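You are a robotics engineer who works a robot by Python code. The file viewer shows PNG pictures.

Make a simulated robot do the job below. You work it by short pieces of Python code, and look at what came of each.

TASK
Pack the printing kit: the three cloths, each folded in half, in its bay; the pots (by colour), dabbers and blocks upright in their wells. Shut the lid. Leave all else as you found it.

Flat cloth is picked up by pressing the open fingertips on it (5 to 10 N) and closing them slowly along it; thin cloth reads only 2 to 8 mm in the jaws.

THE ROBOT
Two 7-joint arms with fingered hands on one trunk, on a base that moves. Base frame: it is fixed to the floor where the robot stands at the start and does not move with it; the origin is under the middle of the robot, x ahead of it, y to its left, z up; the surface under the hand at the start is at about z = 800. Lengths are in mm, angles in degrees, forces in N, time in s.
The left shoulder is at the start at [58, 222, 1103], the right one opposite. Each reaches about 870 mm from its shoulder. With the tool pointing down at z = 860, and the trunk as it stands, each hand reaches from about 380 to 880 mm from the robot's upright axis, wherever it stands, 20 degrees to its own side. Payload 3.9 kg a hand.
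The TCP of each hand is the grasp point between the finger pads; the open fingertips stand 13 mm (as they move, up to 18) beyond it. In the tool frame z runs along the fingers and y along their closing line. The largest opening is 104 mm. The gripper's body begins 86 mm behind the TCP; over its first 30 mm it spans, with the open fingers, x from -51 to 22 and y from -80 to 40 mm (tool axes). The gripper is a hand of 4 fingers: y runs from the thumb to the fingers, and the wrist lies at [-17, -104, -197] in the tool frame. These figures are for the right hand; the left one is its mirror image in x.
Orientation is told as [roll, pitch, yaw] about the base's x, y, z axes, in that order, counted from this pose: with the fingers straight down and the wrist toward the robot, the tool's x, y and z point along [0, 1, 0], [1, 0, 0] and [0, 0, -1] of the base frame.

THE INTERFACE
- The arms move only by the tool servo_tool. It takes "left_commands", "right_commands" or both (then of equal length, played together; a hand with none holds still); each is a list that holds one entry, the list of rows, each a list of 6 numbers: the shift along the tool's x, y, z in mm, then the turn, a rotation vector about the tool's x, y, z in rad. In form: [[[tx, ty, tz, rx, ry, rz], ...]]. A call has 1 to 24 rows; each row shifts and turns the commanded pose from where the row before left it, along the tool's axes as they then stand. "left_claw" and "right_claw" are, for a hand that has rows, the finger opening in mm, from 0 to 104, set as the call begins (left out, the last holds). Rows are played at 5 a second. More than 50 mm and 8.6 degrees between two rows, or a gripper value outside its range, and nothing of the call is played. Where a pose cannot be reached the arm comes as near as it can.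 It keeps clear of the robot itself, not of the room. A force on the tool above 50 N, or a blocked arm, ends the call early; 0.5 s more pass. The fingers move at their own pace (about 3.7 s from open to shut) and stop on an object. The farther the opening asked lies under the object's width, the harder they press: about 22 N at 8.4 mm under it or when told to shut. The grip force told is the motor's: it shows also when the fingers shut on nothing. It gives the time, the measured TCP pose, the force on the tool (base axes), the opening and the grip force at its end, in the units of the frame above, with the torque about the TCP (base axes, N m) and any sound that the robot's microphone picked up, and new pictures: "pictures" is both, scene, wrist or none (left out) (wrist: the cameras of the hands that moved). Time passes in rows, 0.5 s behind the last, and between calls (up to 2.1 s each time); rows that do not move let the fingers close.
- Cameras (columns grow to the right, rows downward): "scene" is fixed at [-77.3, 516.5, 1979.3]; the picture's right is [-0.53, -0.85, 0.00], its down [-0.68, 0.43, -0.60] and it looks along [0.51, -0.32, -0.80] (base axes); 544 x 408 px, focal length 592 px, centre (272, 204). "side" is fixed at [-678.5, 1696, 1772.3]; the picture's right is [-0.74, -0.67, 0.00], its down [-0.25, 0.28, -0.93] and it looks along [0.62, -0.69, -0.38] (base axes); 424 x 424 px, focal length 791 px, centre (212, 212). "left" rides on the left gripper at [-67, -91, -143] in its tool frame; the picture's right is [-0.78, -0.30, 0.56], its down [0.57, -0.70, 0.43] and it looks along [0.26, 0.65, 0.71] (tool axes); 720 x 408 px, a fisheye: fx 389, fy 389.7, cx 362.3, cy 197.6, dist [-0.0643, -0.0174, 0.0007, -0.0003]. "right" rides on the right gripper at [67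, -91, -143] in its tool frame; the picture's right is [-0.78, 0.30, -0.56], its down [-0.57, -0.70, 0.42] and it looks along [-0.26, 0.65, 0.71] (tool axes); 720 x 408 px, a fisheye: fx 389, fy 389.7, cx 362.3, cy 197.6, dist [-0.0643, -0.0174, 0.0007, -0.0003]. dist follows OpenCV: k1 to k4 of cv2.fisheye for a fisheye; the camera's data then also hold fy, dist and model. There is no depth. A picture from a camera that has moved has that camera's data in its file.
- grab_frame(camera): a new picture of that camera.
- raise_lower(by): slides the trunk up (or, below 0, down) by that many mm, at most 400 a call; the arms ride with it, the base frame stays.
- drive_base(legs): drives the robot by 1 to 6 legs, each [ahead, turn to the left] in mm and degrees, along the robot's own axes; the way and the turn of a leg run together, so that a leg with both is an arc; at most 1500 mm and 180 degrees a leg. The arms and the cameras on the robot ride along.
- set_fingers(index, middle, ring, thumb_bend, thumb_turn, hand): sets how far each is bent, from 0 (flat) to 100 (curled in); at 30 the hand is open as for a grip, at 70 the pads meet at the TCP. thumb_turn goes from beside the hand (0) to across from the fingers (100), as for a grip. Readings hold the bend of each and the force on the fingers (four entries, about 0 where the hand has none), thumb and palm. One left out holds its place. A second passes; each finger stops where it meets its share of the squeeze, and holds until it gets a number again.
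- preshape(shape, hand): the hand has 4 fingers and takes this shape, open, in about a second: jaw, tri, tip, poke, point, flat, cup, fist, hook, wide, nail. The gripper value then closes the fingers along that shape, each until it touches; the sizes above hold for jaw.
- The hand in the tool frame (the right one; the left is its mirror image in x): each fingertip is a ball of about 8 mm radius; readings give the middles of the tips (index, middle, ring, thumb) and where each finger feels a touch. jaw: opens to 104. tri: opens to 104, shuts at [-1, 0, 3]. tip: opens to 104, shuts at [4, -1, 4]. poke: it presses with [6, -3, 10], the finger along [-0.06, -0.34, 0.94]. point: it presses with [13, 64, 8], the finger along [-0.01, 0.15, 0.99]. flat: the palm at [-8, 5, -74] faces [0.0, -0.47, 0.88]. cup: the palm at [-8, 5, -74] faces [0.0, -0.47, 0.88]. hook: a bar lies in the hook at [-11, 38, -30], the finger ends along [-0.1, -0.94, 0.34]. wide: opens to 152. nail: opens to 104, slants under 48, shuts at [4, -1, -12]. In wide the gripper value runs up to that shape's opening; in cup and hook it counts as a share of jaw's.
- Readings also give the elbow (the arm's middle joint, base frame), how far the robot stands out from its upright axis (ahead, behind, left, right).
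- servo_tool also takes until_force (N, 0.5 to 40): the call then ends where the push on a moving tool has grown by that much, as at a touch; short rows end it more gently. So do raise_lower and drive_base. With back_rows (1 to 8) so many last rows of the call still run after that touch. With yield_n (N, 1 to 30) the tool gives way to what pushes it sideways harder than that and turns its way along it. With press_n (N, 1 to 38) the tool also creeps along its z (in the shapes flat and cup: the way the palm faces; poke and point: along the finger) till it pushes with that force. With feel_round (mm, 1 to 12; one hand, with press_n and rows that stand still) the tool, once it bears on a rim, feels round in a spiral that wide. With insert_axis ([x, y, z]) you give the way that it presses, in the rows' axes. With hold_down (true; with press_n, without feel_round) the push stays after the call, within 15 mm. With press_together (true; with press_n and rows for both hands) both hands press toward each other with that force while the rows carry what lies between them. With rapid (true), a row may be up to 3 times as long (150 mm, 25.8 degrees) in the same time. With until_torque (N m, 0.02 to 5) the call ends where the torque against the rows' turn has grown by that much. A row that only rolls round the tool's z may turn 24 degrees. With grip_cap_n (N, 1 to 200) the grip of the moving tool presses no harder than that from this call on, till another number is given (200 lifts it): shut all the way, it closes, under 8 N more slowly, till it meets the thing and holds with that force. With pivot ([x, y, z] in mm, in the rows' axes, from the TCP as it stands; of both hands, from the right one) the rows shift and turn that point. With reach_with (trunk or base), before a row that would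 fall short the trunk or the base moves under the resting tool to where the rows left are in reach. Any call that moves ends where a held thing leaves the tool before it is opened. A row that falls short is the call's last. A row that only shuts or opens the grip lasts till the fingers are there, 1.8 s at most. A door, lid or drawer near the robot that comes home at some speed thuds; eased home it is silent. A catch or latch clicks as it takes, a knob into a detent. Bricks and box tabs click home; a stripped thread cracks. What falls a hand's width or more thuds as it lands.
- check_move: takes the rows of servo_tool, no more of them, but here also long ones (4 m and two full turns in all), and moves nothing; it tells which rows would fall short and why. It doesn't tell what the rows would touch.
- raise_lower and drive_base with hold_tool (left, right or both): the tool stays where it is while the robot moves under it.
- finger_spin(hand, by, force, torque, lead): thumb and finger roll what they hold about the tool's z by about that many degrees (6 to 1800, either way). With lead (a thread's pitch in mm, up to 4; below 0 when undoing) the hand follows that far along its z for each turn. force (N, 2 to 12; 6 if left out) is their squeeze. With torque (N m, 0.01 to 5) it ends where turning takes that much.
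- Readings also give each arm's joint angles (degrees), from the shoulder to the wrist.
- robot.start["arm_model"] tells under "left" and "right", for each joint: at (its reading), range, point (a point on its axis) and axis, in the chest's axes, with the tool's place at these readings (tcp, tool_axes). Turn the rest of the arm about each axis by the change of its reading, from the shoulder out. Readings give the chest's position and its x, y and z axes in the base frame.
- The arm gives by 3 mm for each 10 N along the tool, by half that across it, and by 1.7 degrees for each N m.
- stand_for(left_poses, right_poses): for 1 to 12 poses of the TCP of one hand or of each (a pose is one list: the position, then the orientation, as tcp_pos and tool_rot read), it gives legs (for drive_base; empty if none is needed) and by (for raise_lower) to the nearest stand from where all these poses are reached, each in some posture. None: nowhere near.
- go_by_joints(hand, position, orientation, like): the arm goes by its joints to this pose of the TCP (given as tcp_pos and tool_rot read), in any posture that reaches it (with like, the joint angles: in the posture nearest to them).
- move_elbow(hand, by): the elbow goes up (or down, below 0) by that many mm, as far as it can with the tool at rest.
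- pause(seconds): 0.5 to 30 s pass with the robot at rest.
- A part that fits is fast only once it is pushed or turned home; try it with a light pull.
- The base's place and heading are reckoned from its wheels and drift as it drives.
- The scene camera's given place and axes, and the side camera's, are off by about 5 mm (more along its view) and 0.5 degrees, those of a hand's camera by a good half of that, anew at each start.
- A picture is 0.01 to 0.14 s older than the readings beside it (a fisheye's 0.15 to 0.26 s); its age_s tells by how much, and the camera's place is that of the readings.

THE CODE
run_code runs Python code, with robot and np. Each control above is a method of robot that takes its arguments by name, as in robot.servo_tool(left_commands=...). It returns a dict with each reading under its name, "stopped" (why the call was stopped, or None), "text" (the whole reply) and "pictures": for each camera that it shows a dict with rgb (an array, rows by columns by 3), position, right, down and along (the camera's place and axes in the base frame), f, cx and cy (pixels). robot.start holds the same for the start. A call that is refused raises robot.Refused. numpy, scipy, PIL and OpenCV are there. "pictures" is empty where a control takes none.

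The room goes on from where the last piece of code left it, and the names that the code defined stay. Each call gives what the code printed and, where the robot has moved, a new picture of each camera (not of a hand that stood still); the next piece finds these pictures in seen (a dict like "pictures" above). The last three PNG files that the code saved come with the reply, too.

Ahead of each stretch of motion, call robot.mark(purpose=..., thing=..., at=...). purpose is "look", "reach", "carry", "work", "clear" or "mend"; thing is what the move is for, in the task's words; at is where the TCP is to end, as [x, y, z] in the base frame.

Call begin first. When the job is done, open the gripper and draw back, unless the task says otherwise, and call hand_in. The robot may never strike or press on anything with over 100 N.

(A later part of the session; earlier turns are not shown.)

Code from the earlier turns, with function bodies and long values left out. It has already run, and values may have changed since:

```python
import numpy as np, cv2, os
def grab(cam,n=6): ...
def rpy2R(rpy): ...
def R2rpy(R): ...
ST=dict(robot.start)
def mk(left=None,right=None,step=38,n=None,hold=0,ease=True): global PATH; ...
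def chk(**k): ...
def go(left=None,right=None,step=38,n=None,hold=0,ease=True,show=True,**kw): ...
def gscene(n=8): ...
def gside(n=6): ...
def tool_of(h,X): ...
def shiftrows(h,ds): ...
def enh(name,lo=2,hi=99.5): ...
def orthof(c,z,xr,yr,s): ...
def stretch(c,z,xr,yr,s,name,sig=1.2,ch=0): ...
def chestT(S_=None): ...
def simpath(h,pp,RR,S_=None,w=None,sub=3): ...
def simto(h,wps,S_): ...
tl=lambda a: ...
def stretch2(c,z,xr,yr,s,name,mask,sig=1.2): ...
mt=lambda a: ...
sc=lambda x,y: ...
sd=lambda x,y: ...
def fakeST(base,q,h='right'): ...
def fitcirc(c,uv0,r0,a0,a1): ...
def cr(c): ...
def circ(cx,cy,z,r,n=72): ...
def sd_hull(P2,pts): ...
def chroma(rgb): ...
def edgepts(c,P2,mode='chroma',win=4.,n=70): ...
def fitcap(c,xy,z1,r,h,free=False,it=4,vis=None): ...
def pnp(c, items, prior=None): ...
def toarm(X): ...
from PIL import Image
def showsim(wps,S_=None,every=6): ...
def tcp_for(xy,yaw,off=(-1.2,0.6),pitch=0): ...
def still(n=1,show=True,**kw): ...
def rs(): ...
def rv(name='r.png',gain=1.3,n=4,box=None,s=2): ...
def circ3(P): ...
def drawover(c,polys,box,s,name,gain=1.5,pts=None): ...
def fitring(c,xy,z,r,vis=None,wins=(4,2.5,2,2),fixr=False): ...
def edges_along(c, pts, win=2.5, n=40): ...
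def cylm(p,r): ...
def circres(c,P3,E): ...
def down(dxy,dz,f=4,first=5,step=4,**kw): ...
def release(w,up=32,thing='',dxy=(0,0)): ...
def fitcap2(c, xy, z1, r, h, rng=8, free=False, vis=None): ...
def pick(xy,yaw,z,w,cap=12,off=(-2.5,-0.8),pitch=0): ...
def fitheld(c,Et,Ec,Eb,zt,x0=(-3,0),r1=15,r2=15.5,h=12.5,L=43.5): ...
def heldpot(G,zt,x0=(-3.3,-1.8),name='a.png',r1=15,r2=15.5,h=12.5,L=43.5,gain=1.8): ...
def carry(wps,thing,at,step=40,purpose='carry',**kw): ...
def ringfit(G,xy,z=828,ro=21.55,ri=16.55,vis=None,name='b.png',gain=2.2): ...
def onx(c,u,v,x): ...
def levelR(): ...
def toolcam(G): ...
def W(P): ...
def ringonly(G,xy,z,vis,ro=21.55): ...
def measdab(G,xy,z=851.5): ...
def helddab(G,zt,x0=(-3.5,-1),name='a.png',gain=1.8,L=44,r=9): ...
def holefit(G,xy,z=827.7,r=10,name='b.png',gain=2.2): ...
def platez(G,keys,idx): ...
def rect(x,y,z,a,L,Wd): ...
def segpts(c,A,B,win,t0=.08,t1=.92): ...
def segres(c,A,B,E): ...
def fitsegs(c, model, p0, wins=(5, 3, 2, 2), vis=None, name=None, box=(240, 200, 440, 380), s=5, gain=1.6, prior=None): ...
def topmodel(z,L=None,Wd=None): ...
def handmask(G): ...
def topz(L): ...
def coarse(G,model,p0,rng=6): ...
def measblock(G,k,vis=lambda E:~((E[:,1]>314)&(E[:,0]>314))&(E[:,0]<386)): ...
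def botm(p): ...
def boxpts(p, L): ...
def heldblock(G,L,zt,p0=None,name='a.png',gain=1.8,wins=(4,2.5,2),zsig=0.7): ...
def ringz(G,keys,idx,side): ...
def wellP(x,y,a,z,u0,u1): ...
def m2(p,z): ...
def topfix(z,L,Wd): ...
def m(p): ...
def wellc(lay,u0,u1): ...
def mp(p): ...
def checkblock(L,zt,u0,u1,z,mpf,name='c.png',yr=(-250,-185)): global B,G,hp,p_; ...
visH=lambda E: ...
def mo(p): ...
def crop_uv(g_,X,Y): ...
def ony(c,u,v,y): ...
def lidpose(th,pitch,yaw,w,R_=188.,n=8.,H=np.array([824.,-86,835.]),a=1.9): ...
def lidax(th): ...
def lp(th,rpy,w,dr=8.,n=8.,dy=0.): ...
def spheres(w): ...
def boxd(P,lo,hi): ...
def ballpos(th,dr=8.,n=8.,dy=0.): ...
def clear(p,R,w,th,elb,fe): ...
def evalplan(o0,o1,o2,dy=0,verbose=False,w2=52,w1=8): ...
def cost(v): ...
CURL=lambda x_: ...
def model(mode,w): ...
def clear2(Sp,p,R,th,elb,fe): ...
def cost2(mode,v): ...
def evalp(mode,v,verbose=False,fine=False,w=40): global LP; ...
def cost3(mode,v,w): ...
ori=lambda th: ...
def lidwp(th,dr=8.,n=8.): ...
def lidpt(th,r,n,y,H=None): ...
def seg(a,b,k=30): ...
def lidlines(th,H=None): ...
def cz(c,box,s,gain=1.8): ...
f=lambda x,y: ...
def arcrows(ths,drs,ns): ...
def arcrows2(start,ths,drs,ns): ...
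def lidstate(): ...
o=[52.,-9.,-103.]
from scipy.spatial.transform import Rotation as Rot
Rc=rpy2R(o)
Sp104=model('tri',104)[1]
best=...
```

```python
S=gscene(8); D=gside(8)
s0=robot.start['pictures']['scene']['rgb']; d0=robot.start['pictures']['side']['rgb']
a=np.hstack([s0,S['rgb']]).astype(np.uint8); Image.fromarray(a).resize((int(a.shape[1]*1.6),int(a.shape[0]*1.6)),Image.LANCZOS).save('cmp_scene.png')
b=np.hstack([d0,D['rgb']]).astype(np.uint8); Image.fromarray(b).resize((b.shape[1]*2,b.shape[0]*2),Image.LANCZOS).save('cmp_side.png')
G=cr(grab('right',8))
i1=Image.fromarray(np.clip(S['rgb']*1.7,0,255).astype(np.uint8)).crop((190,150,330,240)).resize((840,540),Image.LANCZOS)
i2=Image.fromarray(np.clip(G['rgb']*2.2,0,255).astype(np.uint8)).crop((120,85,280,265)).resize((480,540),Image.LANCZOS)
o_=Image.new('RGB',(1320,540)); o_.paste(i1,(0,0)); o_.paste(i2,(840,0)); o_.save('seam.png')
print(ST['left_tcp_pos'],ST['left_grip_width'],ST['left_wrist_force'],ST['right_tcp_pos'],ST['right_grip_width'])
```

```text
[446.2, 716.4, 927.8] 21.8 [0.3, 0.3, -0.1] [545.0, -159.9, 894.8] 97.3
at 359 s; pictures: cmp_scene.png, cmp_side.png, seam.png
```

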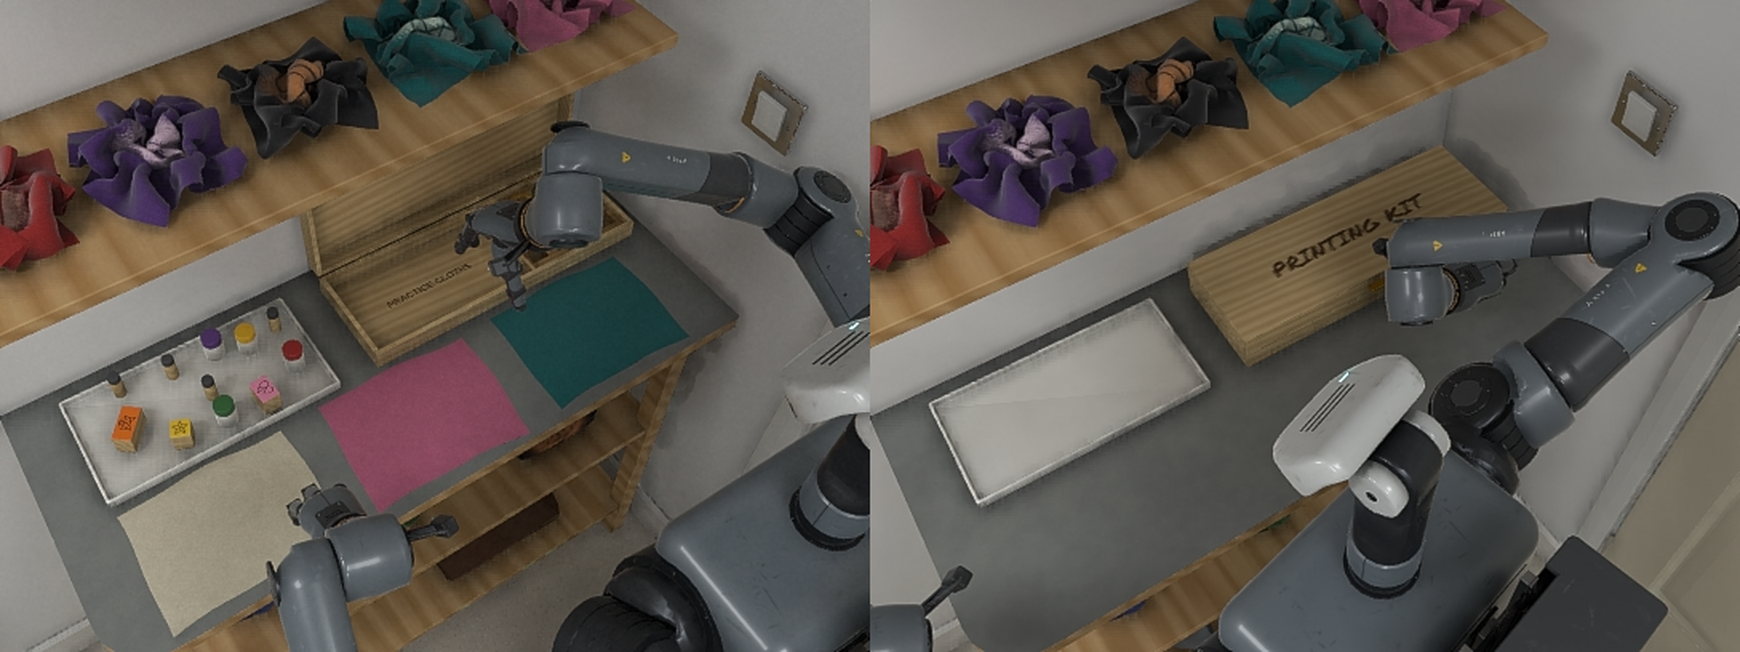

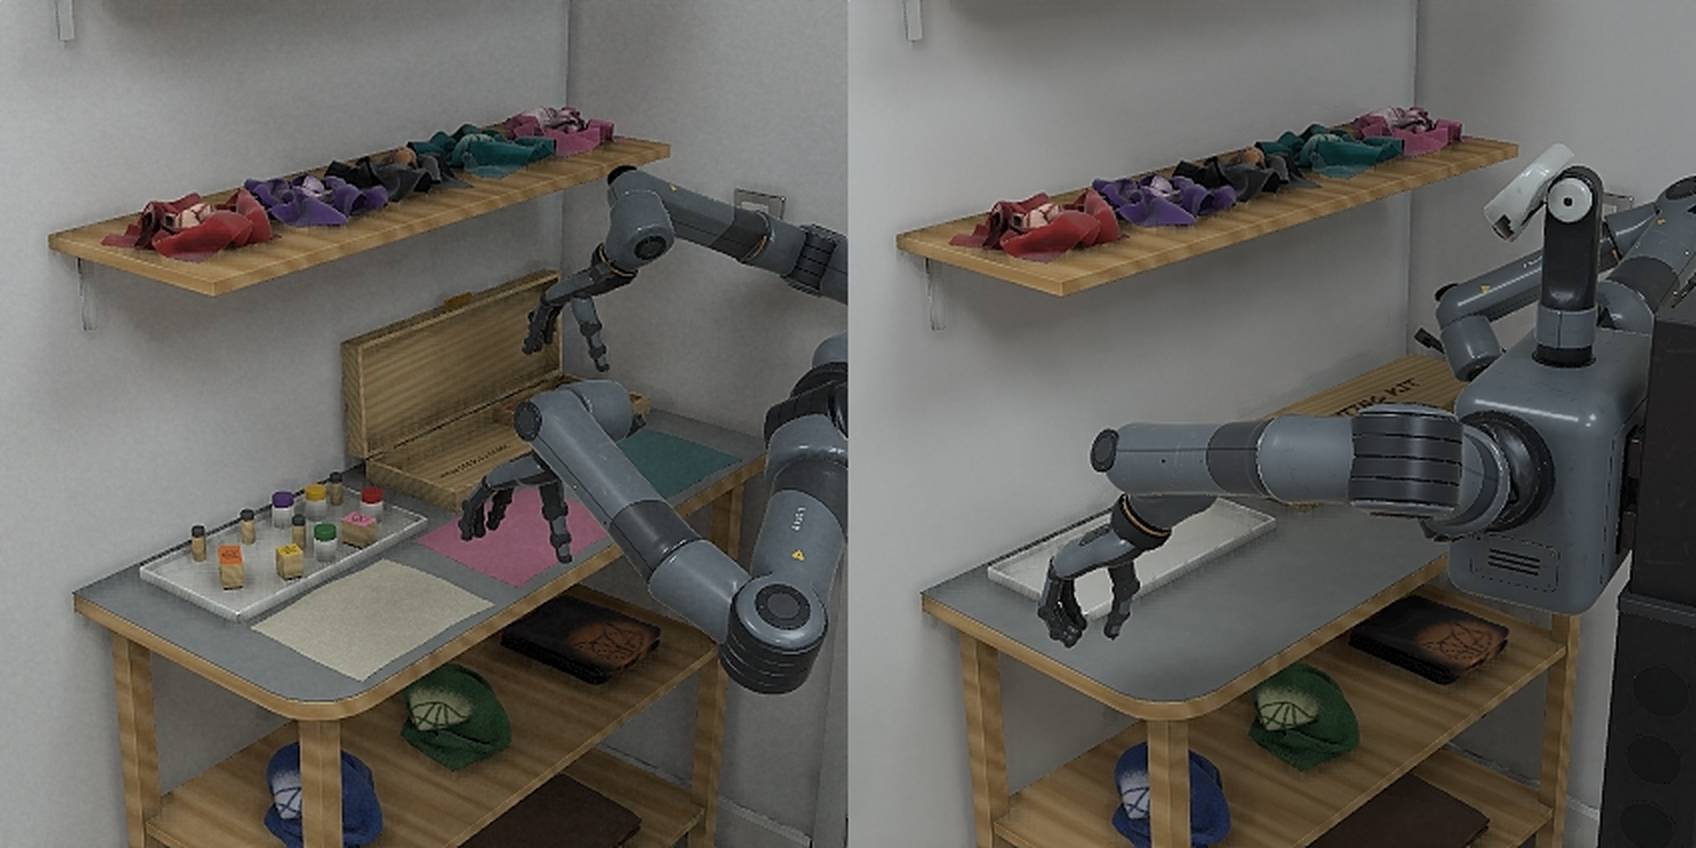

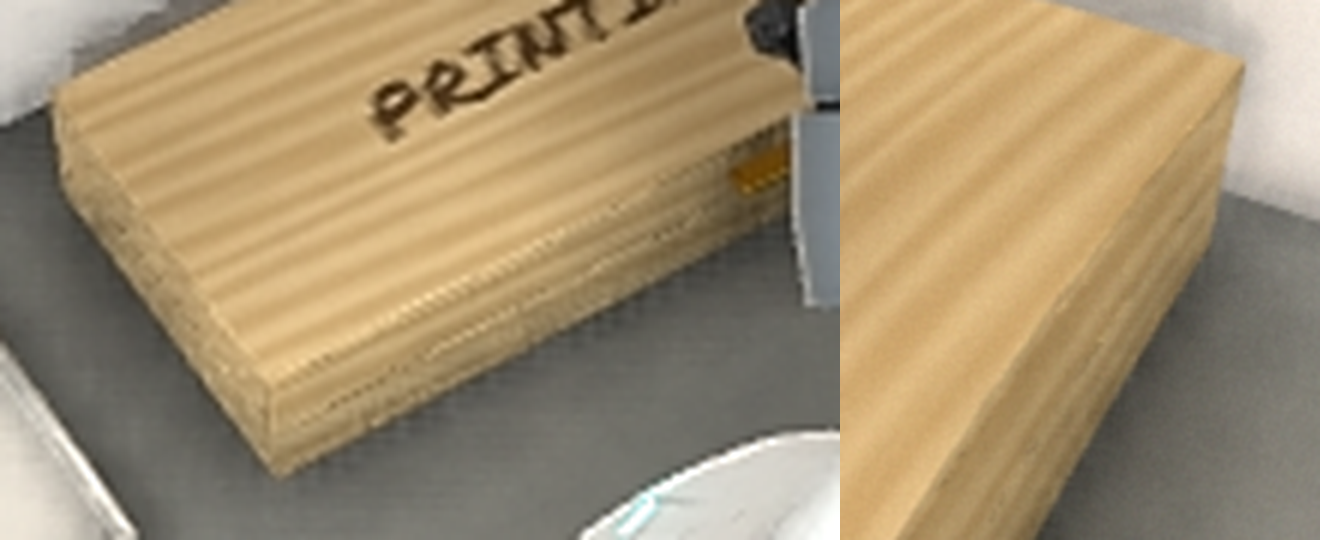

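Request:
hand_in()

```text
Handed in.
```

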